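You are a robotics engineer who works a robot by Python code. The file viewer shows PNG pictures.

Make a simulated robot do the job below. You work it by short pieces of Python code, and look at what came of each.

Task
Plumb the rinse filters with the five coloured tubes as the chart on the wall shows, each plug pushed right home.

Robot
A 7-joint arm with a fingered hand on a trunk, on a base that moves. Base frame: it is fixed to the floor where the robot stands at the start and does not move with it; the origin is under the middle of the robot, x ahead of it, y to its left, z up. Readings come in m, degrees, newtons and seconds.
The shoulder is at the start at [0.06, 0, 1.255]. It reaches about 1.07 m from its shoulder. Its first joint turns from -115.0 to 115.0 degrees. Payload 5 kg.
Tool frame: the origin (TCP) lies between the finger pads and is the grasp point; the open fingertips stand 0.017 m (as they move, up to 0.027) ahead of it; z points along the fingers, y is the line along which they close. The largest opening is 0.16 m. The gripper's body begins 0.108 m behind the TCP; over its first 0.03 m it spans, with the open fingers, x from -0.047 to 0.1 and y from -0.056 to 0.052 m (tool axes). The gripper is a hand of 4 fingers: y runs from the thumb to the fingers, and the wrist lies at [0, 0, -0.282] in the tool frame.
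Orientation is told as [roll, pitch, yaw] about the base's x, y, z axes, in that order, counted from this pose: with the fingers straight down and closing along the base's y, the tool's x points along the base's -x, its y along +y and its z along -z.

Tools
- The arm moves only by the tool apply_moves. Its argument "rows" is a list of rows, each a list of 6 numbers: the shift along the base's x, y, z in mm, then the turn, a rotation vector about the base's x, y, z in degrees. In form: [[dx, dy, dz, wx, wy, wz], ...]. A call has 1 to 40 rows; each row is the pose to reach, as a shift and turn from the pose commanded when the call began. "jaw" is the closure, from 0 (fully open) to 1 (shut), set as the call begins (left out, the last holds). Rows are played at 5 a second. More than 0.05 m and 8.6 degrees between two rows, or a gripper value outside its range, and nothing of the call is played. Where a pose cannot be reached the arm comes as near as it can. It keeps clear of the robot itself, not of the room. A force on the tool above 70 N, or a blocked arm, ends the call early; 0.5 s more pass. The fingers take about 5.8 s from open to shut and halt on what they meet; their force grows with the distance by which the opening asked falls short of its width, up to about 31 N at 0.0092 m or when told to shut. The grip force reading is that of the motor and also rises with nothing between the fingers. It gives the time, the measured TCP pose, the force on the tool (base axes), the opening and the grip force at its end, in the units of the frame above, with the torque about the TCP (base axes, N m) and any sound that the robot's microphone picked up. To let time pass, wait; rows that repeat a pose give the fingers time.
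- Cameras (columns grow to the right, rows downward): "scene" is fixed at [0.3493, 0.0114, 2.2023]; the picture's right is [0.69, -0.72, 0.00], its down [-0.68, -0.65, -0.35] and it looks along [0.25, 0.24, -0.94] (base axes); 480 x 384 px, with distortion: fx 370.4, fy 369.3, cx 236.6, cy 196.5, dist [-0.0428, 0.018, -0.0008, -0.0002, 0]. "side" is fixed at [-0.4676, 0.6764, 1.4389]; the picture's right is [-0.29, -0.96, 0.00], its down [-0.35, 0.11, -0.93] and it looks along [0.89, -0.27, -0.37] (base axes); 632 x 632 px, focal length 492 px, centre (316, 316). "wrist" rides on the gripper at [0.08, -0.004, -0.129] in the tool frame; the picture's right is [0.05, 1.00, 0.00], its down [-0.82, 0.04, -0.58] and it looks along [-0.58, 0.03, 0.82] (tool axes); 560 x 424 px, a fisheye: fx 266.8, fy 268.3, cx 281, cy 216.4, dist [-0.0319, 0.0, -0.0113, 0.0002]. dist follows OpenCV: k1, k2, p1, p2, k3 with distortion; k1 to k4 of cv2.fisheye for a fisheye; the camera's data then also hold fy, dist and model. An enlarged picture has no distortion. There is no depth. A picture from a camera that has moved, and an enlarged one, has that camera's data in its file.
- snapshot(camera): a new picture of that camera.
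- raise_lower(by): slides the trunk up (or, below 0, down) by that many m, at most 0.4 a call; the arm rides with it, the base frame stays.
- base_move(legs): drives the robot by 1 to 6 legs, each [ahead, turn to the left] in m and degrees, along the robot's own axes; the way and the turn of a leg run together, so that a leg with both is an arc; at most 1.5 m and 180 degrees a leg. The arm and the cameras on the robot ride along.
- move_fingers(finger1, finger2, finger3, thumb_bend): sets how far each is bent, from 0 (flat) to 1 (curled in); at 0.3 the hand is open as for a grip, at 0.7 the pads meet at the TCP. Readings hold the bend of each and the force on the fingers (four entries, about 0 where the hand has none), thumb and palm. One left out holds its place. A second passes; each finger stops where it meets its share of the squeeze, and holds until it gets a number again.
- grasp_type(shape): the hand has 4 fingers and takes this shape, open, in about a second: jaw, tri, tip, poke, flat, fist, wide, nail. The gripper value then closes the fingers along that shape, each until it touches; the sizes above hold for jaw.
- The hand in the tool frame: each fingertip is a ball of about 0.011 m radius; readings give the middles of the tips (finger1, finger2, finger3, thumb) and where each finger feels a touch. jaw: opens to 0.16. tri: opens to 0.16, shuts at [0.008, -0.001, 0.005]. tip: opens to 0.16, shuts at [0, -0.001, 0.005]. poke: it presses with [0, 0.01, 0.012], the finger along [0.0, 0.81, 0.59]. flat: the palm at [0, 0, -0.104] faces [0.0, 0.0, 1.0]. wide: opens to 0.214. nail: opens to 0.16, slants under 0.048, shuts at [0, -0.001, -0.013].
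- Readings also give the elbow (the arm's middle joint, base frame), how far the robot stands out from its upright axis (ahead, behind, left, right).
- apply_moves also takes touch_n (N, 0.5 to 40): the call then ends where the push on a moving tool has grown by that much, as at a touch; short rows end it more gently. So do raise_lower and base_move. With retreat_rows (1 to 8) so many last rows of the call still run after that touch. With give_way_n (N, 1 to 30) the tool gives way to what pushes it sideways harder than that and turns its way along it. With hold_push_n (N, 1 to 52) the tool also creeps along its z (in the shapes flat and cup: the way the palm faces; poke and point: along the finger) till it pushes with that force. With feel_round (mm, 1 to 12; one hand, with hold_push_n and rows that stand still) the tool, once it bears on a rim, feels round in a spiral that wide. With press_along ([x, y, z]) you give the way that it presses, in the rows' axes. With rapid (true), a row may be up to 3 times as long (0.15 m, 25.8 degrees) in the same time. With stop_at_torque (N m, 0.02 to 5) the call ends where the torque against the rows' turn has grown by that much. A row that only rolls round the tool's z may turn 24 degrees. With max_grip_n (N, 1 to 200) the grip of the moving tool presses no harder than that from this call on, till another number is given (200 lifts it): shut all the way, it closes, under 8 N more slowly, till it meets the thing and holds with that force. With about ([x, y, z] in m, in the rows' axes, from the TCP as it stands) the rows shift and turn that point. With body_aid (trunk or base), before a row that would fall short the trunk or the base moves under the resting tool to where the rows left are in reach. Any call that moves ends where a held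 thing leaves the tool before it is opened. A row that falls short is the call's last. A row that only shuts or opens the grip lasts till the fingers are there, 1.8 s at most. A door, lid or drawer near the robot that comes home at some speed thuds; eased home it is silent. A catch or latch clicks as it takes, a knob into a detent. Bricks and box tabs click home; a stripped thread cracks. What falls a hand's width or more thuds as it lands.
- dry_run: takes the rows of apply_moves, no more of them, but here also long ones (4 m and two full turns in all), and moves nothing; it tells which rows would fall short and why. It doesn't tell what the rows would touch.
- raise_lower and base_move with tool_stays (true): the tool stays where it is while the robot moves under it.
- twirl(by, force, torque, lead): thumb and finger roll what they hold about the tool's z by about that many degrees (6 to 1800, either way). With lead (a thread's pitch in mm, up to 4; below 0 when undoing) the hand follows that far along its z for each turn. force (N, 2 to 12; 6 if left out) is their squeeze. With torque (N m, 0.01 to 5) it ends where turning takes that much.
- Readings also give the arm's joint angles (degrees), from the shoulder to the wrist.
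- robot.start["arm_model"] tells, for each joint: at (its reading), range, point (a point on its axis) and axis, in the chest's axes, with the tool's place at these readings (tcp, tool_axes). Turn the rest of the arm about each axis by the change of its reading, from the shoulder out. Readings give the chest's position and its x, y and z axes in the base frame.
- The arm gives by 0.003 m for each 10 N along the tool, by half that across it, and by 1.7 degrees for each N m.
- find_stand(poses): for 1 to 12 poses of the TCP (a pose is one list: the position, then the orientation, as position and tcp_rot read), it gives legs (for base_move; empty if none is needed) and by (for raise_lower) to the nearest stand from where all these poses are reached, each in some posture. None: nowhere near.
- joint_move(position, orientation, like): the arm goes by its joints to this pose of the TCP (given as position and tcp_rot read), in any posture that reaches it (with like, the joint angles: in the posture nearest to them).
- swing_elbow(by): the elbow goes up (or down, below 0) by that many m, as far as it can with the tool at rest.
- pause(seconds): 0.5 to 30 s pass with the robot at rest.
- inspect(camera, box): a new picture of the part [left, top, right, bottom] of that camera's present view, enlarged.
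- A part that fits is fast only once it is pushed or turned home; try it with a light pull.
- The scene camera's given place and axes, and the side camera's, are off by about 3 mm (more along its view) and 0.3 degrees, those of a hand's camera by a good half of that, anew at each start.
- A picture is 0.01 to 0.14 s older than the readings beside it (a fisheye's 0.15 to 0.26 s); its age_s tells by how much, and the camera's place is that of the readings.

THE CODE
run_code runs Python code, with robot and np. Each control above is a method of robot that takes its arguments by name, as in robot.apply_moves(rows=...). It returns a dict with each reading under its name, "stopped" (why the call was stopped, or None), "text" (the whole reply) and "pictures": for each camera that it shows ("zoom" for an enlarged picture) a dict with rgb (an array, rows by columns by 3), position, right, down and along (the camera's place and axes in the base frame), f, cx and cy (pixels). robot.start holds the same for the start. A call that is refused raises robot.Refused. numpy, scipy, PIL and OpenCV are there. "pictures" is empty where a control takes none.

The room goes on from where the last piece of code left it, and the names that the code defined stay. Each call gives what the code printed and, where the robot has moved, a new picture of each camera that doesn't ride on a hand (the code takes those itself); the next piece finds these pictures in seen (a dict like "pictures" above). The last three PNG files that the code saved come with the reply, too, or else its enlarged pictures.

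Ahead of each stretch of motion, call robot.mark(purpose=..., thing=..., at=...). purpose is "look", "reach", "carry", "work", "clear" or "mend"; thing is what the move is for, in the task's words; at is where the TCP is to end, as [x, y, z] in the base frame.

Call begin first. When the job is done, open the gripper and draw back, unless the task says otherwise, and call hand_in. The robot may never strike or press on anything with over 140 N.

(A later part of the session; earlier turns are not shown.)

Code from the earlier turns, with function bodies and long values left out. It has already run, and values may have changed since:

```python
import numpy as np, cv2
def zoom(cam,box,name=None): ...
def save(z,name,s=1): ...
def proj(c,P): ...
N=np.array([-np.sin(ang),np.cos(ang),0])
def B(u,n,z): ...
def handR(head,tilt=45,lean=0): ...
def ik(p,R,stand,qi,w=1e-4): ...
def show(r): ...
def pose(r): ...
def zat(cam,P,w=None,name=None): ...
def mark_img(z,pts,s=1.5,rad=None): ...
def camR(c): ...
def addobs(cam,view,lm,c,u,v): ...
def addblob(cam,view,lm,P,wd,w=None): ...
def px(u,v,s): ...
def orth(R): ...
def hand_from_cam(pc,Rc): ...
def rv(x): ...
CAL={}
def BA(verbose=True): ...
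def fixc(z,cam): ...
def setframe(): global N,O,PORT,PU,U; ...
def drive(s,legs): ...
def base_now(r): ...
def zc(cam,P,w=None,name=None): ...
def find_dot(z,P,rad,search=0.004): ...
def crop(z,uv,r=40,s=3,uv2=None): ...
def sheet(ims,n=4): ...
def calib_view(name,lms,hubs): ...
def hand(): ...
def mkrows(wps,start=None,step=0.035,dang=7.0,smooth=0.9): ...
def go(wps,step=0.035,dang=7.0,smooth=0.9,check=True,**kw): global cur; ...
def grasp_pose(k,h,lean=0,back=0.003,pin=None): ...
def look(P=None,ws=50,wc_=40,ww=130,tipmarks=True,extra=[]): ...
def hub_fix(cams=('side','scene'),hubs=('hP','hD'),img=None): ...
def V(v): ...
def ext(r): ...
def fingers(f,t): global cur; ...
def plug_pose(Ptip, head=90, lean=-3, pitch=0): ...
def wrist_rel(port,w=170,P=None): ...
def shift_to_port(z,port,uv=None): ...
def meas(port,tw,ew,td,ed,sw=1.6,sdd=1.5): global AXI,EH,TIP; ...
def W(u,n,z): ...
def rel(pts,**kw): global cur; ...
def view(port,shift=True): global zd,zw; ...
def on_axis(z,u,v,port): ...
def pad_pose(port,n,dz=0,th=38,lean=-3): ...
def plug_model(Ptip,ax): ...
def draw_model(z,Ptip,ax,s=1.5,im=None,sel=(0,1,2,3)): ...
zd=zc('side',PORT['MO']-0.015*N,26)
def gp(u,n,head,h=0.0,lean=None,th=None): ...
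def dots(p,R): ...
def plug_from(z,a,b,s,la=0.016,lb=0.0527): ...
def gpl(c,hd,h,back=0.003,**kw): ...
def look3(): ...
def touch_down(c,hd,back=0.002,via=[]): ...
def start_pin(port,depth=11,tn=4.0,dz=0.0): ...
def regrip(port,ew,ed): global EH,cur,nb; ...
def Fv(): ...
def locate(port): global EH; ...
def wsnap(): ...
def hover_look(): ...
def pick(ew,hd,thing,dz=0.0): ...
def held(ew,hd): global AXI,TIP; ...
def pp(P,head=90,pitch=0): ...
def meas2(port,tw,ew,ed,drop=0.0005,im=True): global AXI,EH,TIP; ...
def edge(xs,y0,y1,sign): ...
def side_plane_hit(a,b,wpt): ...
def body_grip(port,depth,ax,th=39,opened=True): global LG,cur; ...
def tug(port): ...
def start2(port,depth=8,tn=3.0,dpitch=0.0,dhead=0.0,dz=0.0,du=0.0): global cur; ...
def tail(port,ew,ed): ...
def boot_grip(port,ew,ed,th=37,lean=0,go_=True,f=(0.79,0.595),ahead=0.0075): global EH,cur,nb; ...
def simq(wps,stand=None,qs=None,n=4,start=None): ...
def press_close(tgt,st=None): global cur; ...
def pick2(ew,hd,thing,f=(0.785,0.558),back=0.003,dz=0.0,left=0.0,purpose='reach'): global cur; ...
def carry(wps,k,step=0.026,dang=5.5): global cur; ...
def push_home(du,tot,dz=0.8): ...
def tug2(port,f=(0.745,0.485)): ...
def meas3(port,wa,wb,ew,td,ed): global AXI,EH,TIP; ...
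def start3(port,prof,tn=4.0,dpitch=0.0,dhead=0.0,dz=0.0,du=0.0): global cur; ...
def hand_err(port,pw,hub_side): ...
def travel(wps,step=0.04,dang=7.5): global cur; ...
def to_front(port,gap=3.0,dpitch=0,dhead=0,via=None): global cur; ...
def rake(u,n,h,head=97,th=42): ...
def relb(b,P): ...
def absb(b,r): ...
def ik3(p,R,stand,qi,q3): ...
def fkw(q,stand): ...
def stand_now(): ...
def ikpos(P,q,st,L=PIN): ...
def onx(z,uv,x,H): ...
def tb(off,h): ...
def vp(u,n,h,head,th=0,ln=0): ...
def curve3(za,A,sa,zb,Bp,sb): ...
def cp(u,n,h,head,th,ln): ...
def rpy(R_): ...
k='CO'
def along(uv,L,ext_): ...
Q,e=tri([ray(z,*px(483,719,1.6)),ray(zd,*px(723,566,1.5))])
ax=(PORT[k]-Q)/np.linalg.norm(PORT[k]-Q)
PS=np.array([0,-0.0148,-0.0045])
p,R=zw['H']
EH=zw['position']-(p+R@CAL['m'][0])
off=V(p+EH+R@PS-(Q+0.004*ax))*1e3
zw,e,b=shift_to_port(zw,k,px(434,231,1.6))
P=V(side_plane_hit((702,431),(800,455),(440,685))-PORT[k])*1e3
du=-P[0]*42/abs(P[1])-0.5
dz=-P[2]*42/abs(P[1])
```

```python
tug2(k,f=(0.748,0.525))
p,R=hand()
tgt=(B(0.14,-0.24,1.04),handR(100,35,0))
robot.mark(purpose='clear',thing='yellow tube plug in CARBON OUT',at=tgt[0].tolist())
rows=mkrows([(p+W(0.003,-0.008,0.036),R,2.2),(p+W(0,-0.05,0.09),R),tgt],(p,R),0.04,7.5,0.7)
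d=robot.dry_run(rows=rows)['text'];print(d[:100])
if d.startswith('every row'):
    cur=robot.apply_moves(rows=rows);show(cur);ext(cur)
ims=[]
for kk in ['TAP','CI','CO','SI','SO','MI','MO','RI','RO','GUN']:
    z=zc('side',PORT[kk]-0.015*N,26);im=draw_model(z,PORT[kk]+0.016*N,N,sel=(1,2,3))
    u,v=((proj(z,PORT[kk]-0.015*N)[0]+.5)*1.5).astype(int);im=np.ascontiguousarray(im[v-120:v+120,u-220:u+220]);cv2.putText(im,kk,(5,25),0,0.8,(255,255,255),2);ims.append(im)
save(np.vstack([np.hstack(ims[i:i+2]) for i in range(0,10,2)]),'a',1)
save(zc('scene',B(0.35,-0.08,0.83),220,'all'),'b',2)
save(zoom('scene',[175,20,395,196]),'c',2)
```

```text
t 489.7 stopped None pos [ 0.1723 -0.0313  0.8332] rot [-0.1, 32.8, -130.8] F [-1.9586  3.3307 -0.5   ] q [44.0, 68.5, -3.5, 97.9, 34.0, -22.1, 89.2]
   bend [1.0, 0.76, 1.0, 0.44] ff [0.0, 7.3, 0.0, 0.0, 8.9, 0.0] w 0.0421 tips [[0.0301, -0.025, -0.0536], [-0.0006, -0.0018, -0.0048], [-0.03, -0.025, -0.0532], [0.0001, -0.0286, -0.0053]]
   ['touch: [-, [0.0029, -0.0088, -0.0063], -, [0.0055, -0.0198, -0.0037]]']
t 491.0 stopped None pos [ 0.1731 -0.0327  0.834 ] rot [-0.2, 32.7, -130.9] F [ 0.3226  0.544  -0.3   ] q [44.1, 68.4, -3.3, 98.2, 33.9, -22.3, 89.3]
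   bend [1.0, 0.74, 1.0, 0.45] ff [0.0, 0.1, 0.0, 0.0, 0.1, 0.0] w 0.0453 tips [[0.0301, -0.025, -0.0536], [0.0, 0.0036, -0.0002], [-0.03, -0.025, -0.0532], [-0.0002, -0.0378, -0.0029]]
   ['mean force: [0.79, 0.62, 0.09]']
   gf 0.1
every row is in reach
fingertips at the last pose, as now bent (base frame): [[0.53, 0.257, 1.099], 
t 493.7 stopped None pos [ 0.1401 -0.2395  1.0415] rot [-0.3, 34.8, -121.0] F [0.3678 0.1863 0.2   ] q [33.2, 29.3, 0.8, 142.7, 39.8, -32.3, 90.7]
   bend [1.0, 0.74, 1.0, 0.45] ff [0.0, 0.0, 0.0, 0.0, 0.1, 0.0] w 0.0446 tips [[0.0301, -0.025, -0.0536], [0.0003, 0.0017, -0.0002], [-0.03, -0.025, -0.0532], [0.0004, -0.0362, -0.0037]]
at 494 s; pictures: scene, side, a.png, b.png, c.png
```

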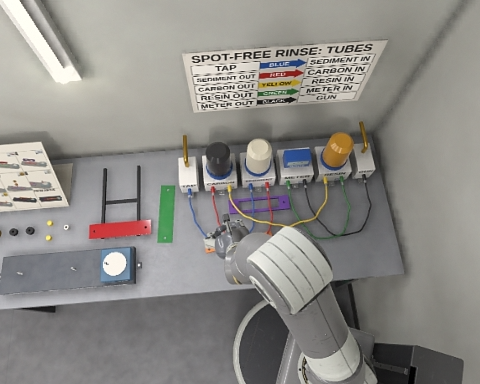

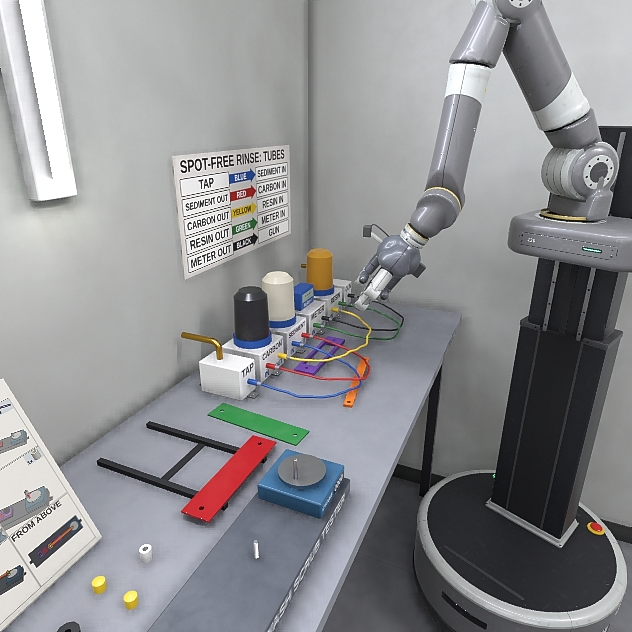

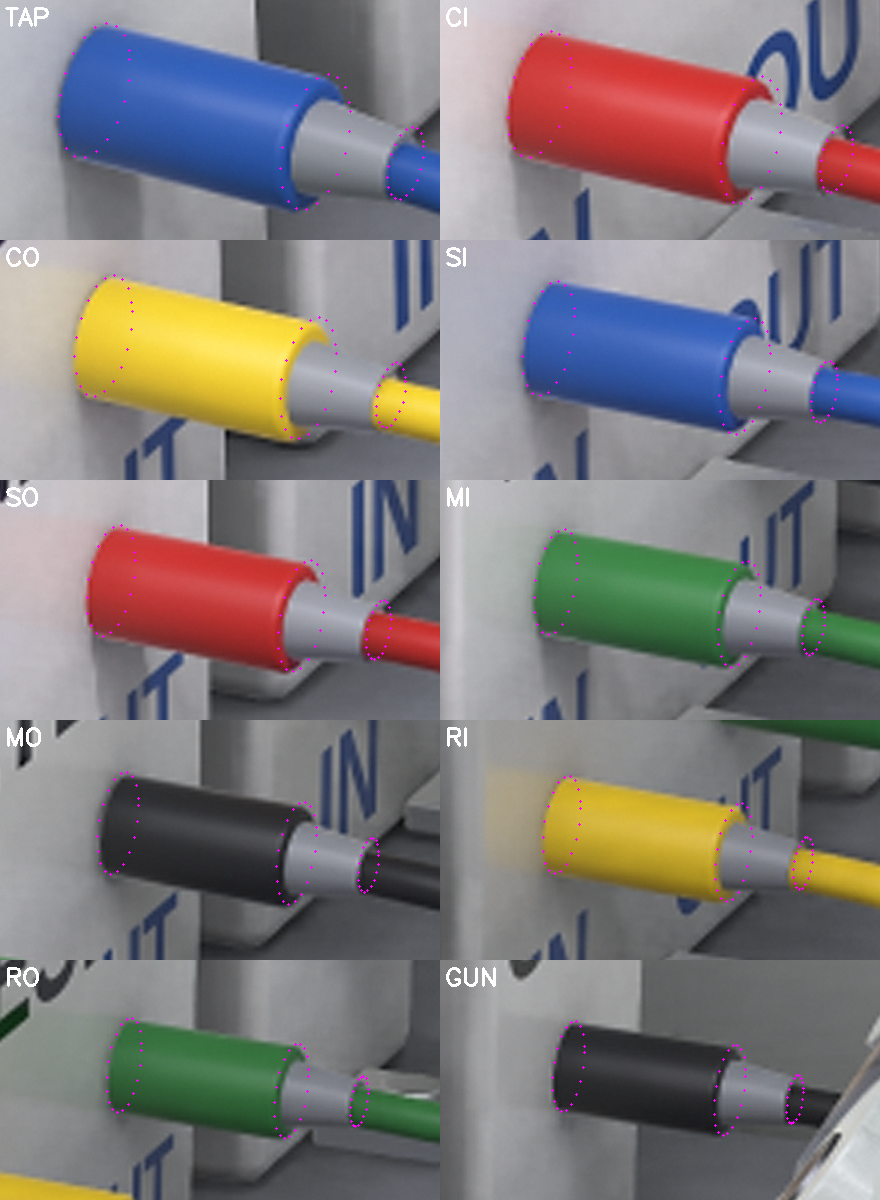

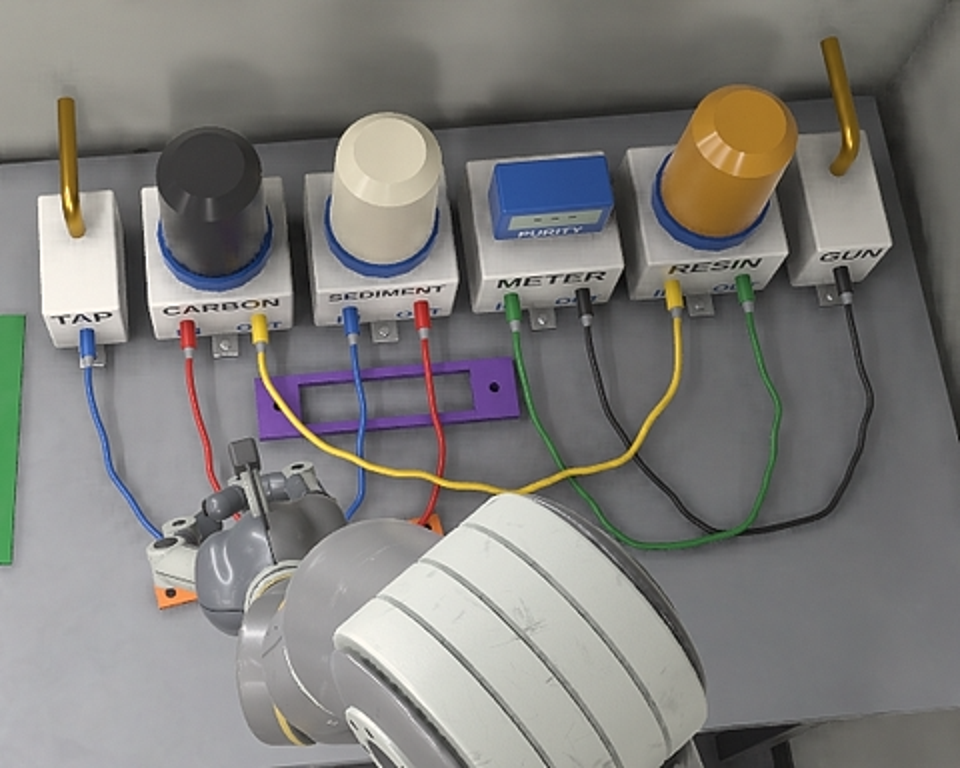

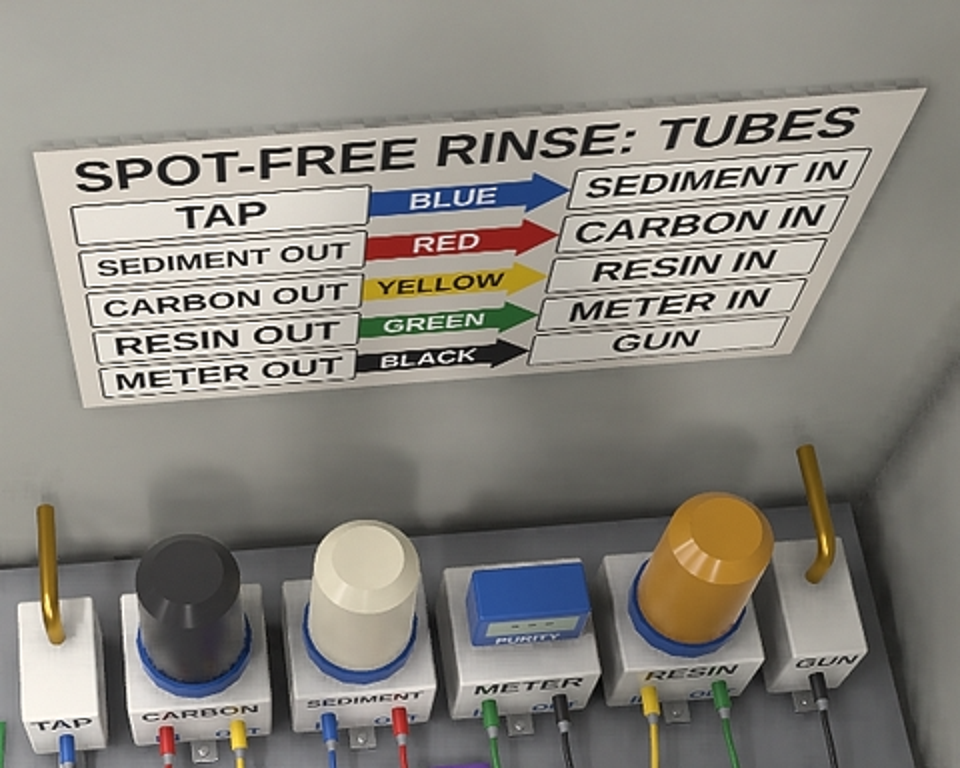

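```python
robot.mark(purpose='clear',thing='hand, opened clear of the tubes',at=list(cur['position']))
cur=robot.grasp_type(shape='jaw');show(cur);ext(cur)
a=robot.start['pictures']['side']['rgb'];b=robot.snapshot(camera='side')['pictures']['side']['rgb']
save(np.hstack([a[230:,:480],b[230:,:480]]),'a',1.5)
a=robot.start['pictures']['scene']['rgb'];b=robot.snapshot(camera='scene')['pictures']['scene']['rgb']
save(np.vstack([a[110:320,:420],b[110:320,:420]]),'b',2.2)
```

```text
t 494.6 stopped None pos [ 0.1404 -0.2395  1.0414] rot [-0.3, 34.8, -121.0] F [-0.1309  0.1512 -1.2   ] q [33.1, 29.4, 0.8, 142.7, 39.8, -32.3, 90.6]
   bend [0.34, 0.35, 0.35, 0.31] ff [0.1, 0.1, 0.0, 0.1, 0.1, 0.0] w 0.1584 tips [[0.0302, 0.0819, 0.0086], [-0.0005, 0.081, 0.0097], [-0.0303, 0.0799, 0.0085], [-0.0001, -0.0892, 0.0055]]
at 495 s; pictures: scene, side, a.png, b.png
```

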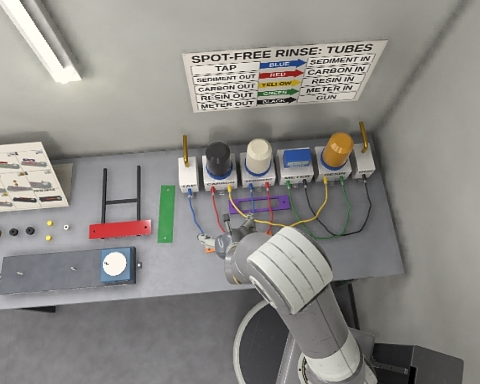

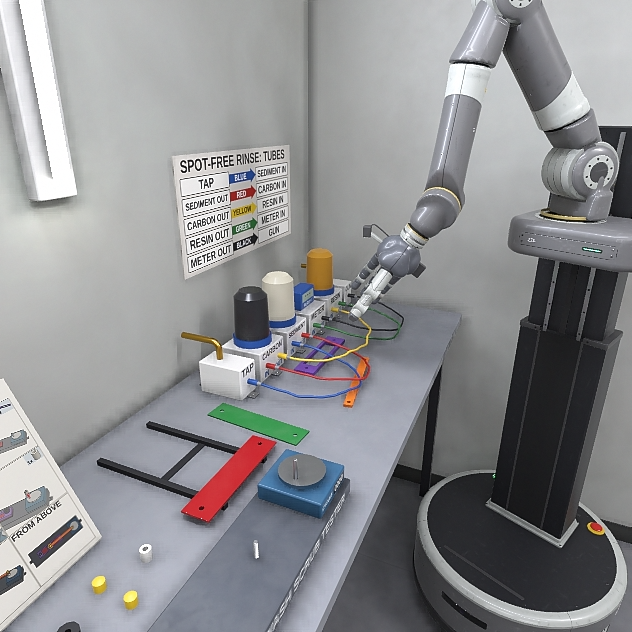

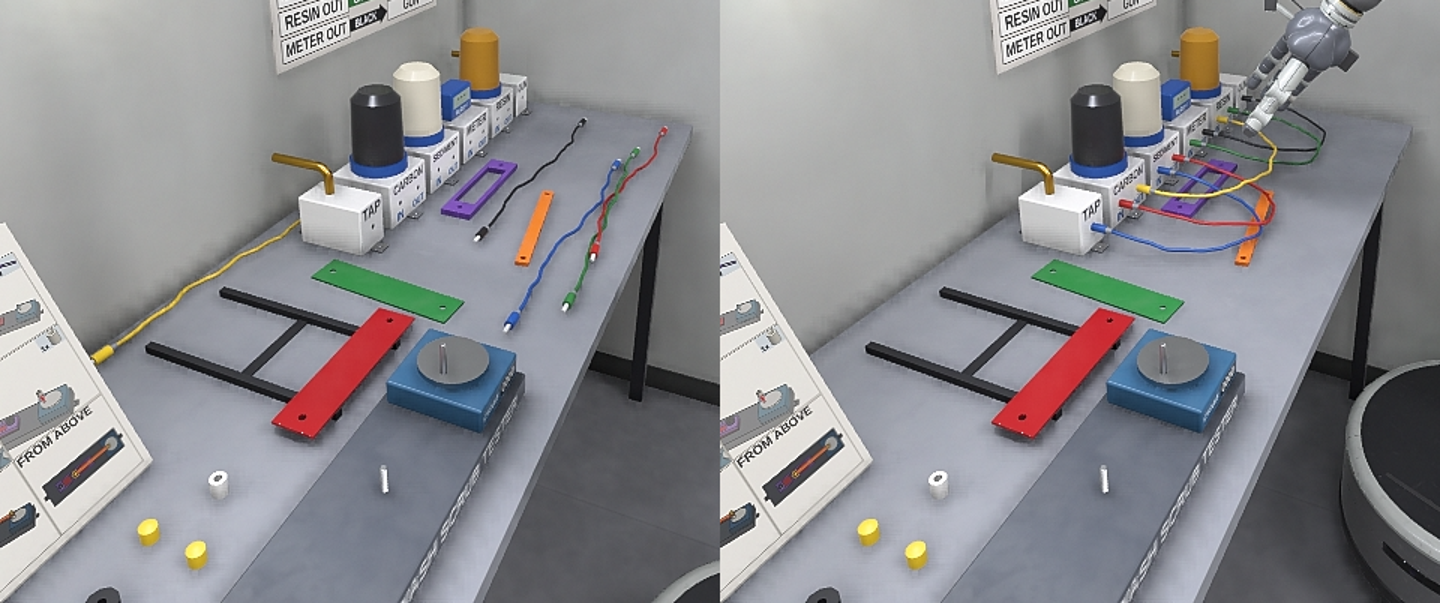

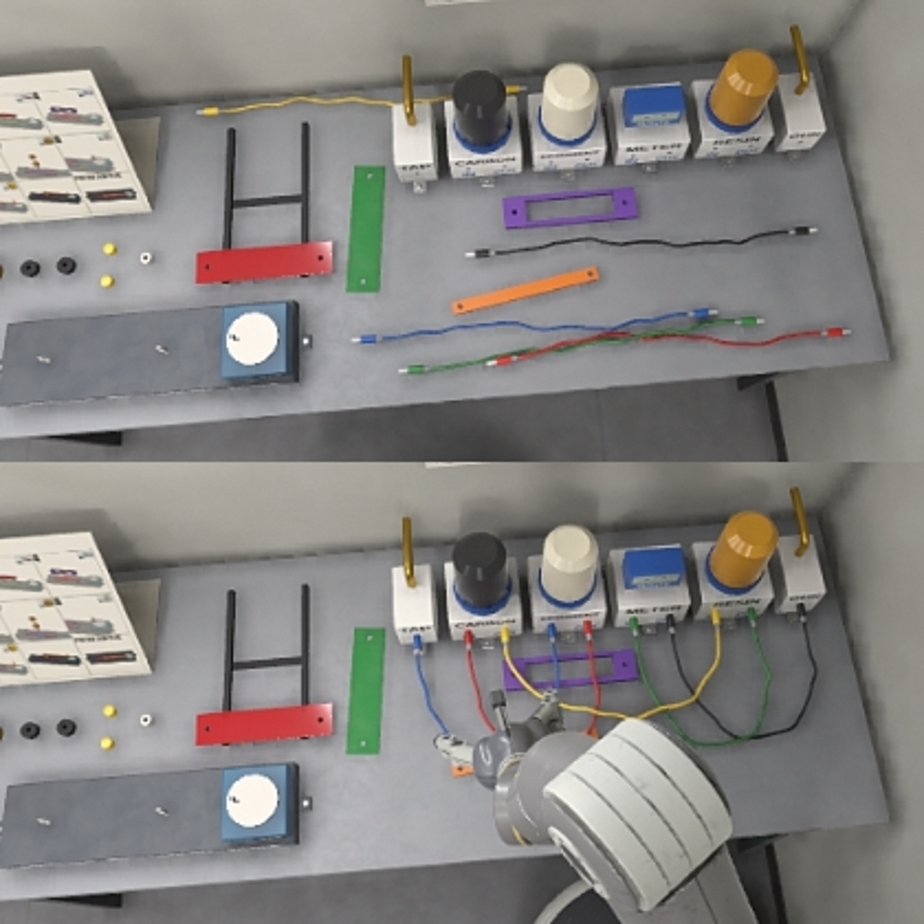

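Request:
hand_in()

```text
Handed in.
```

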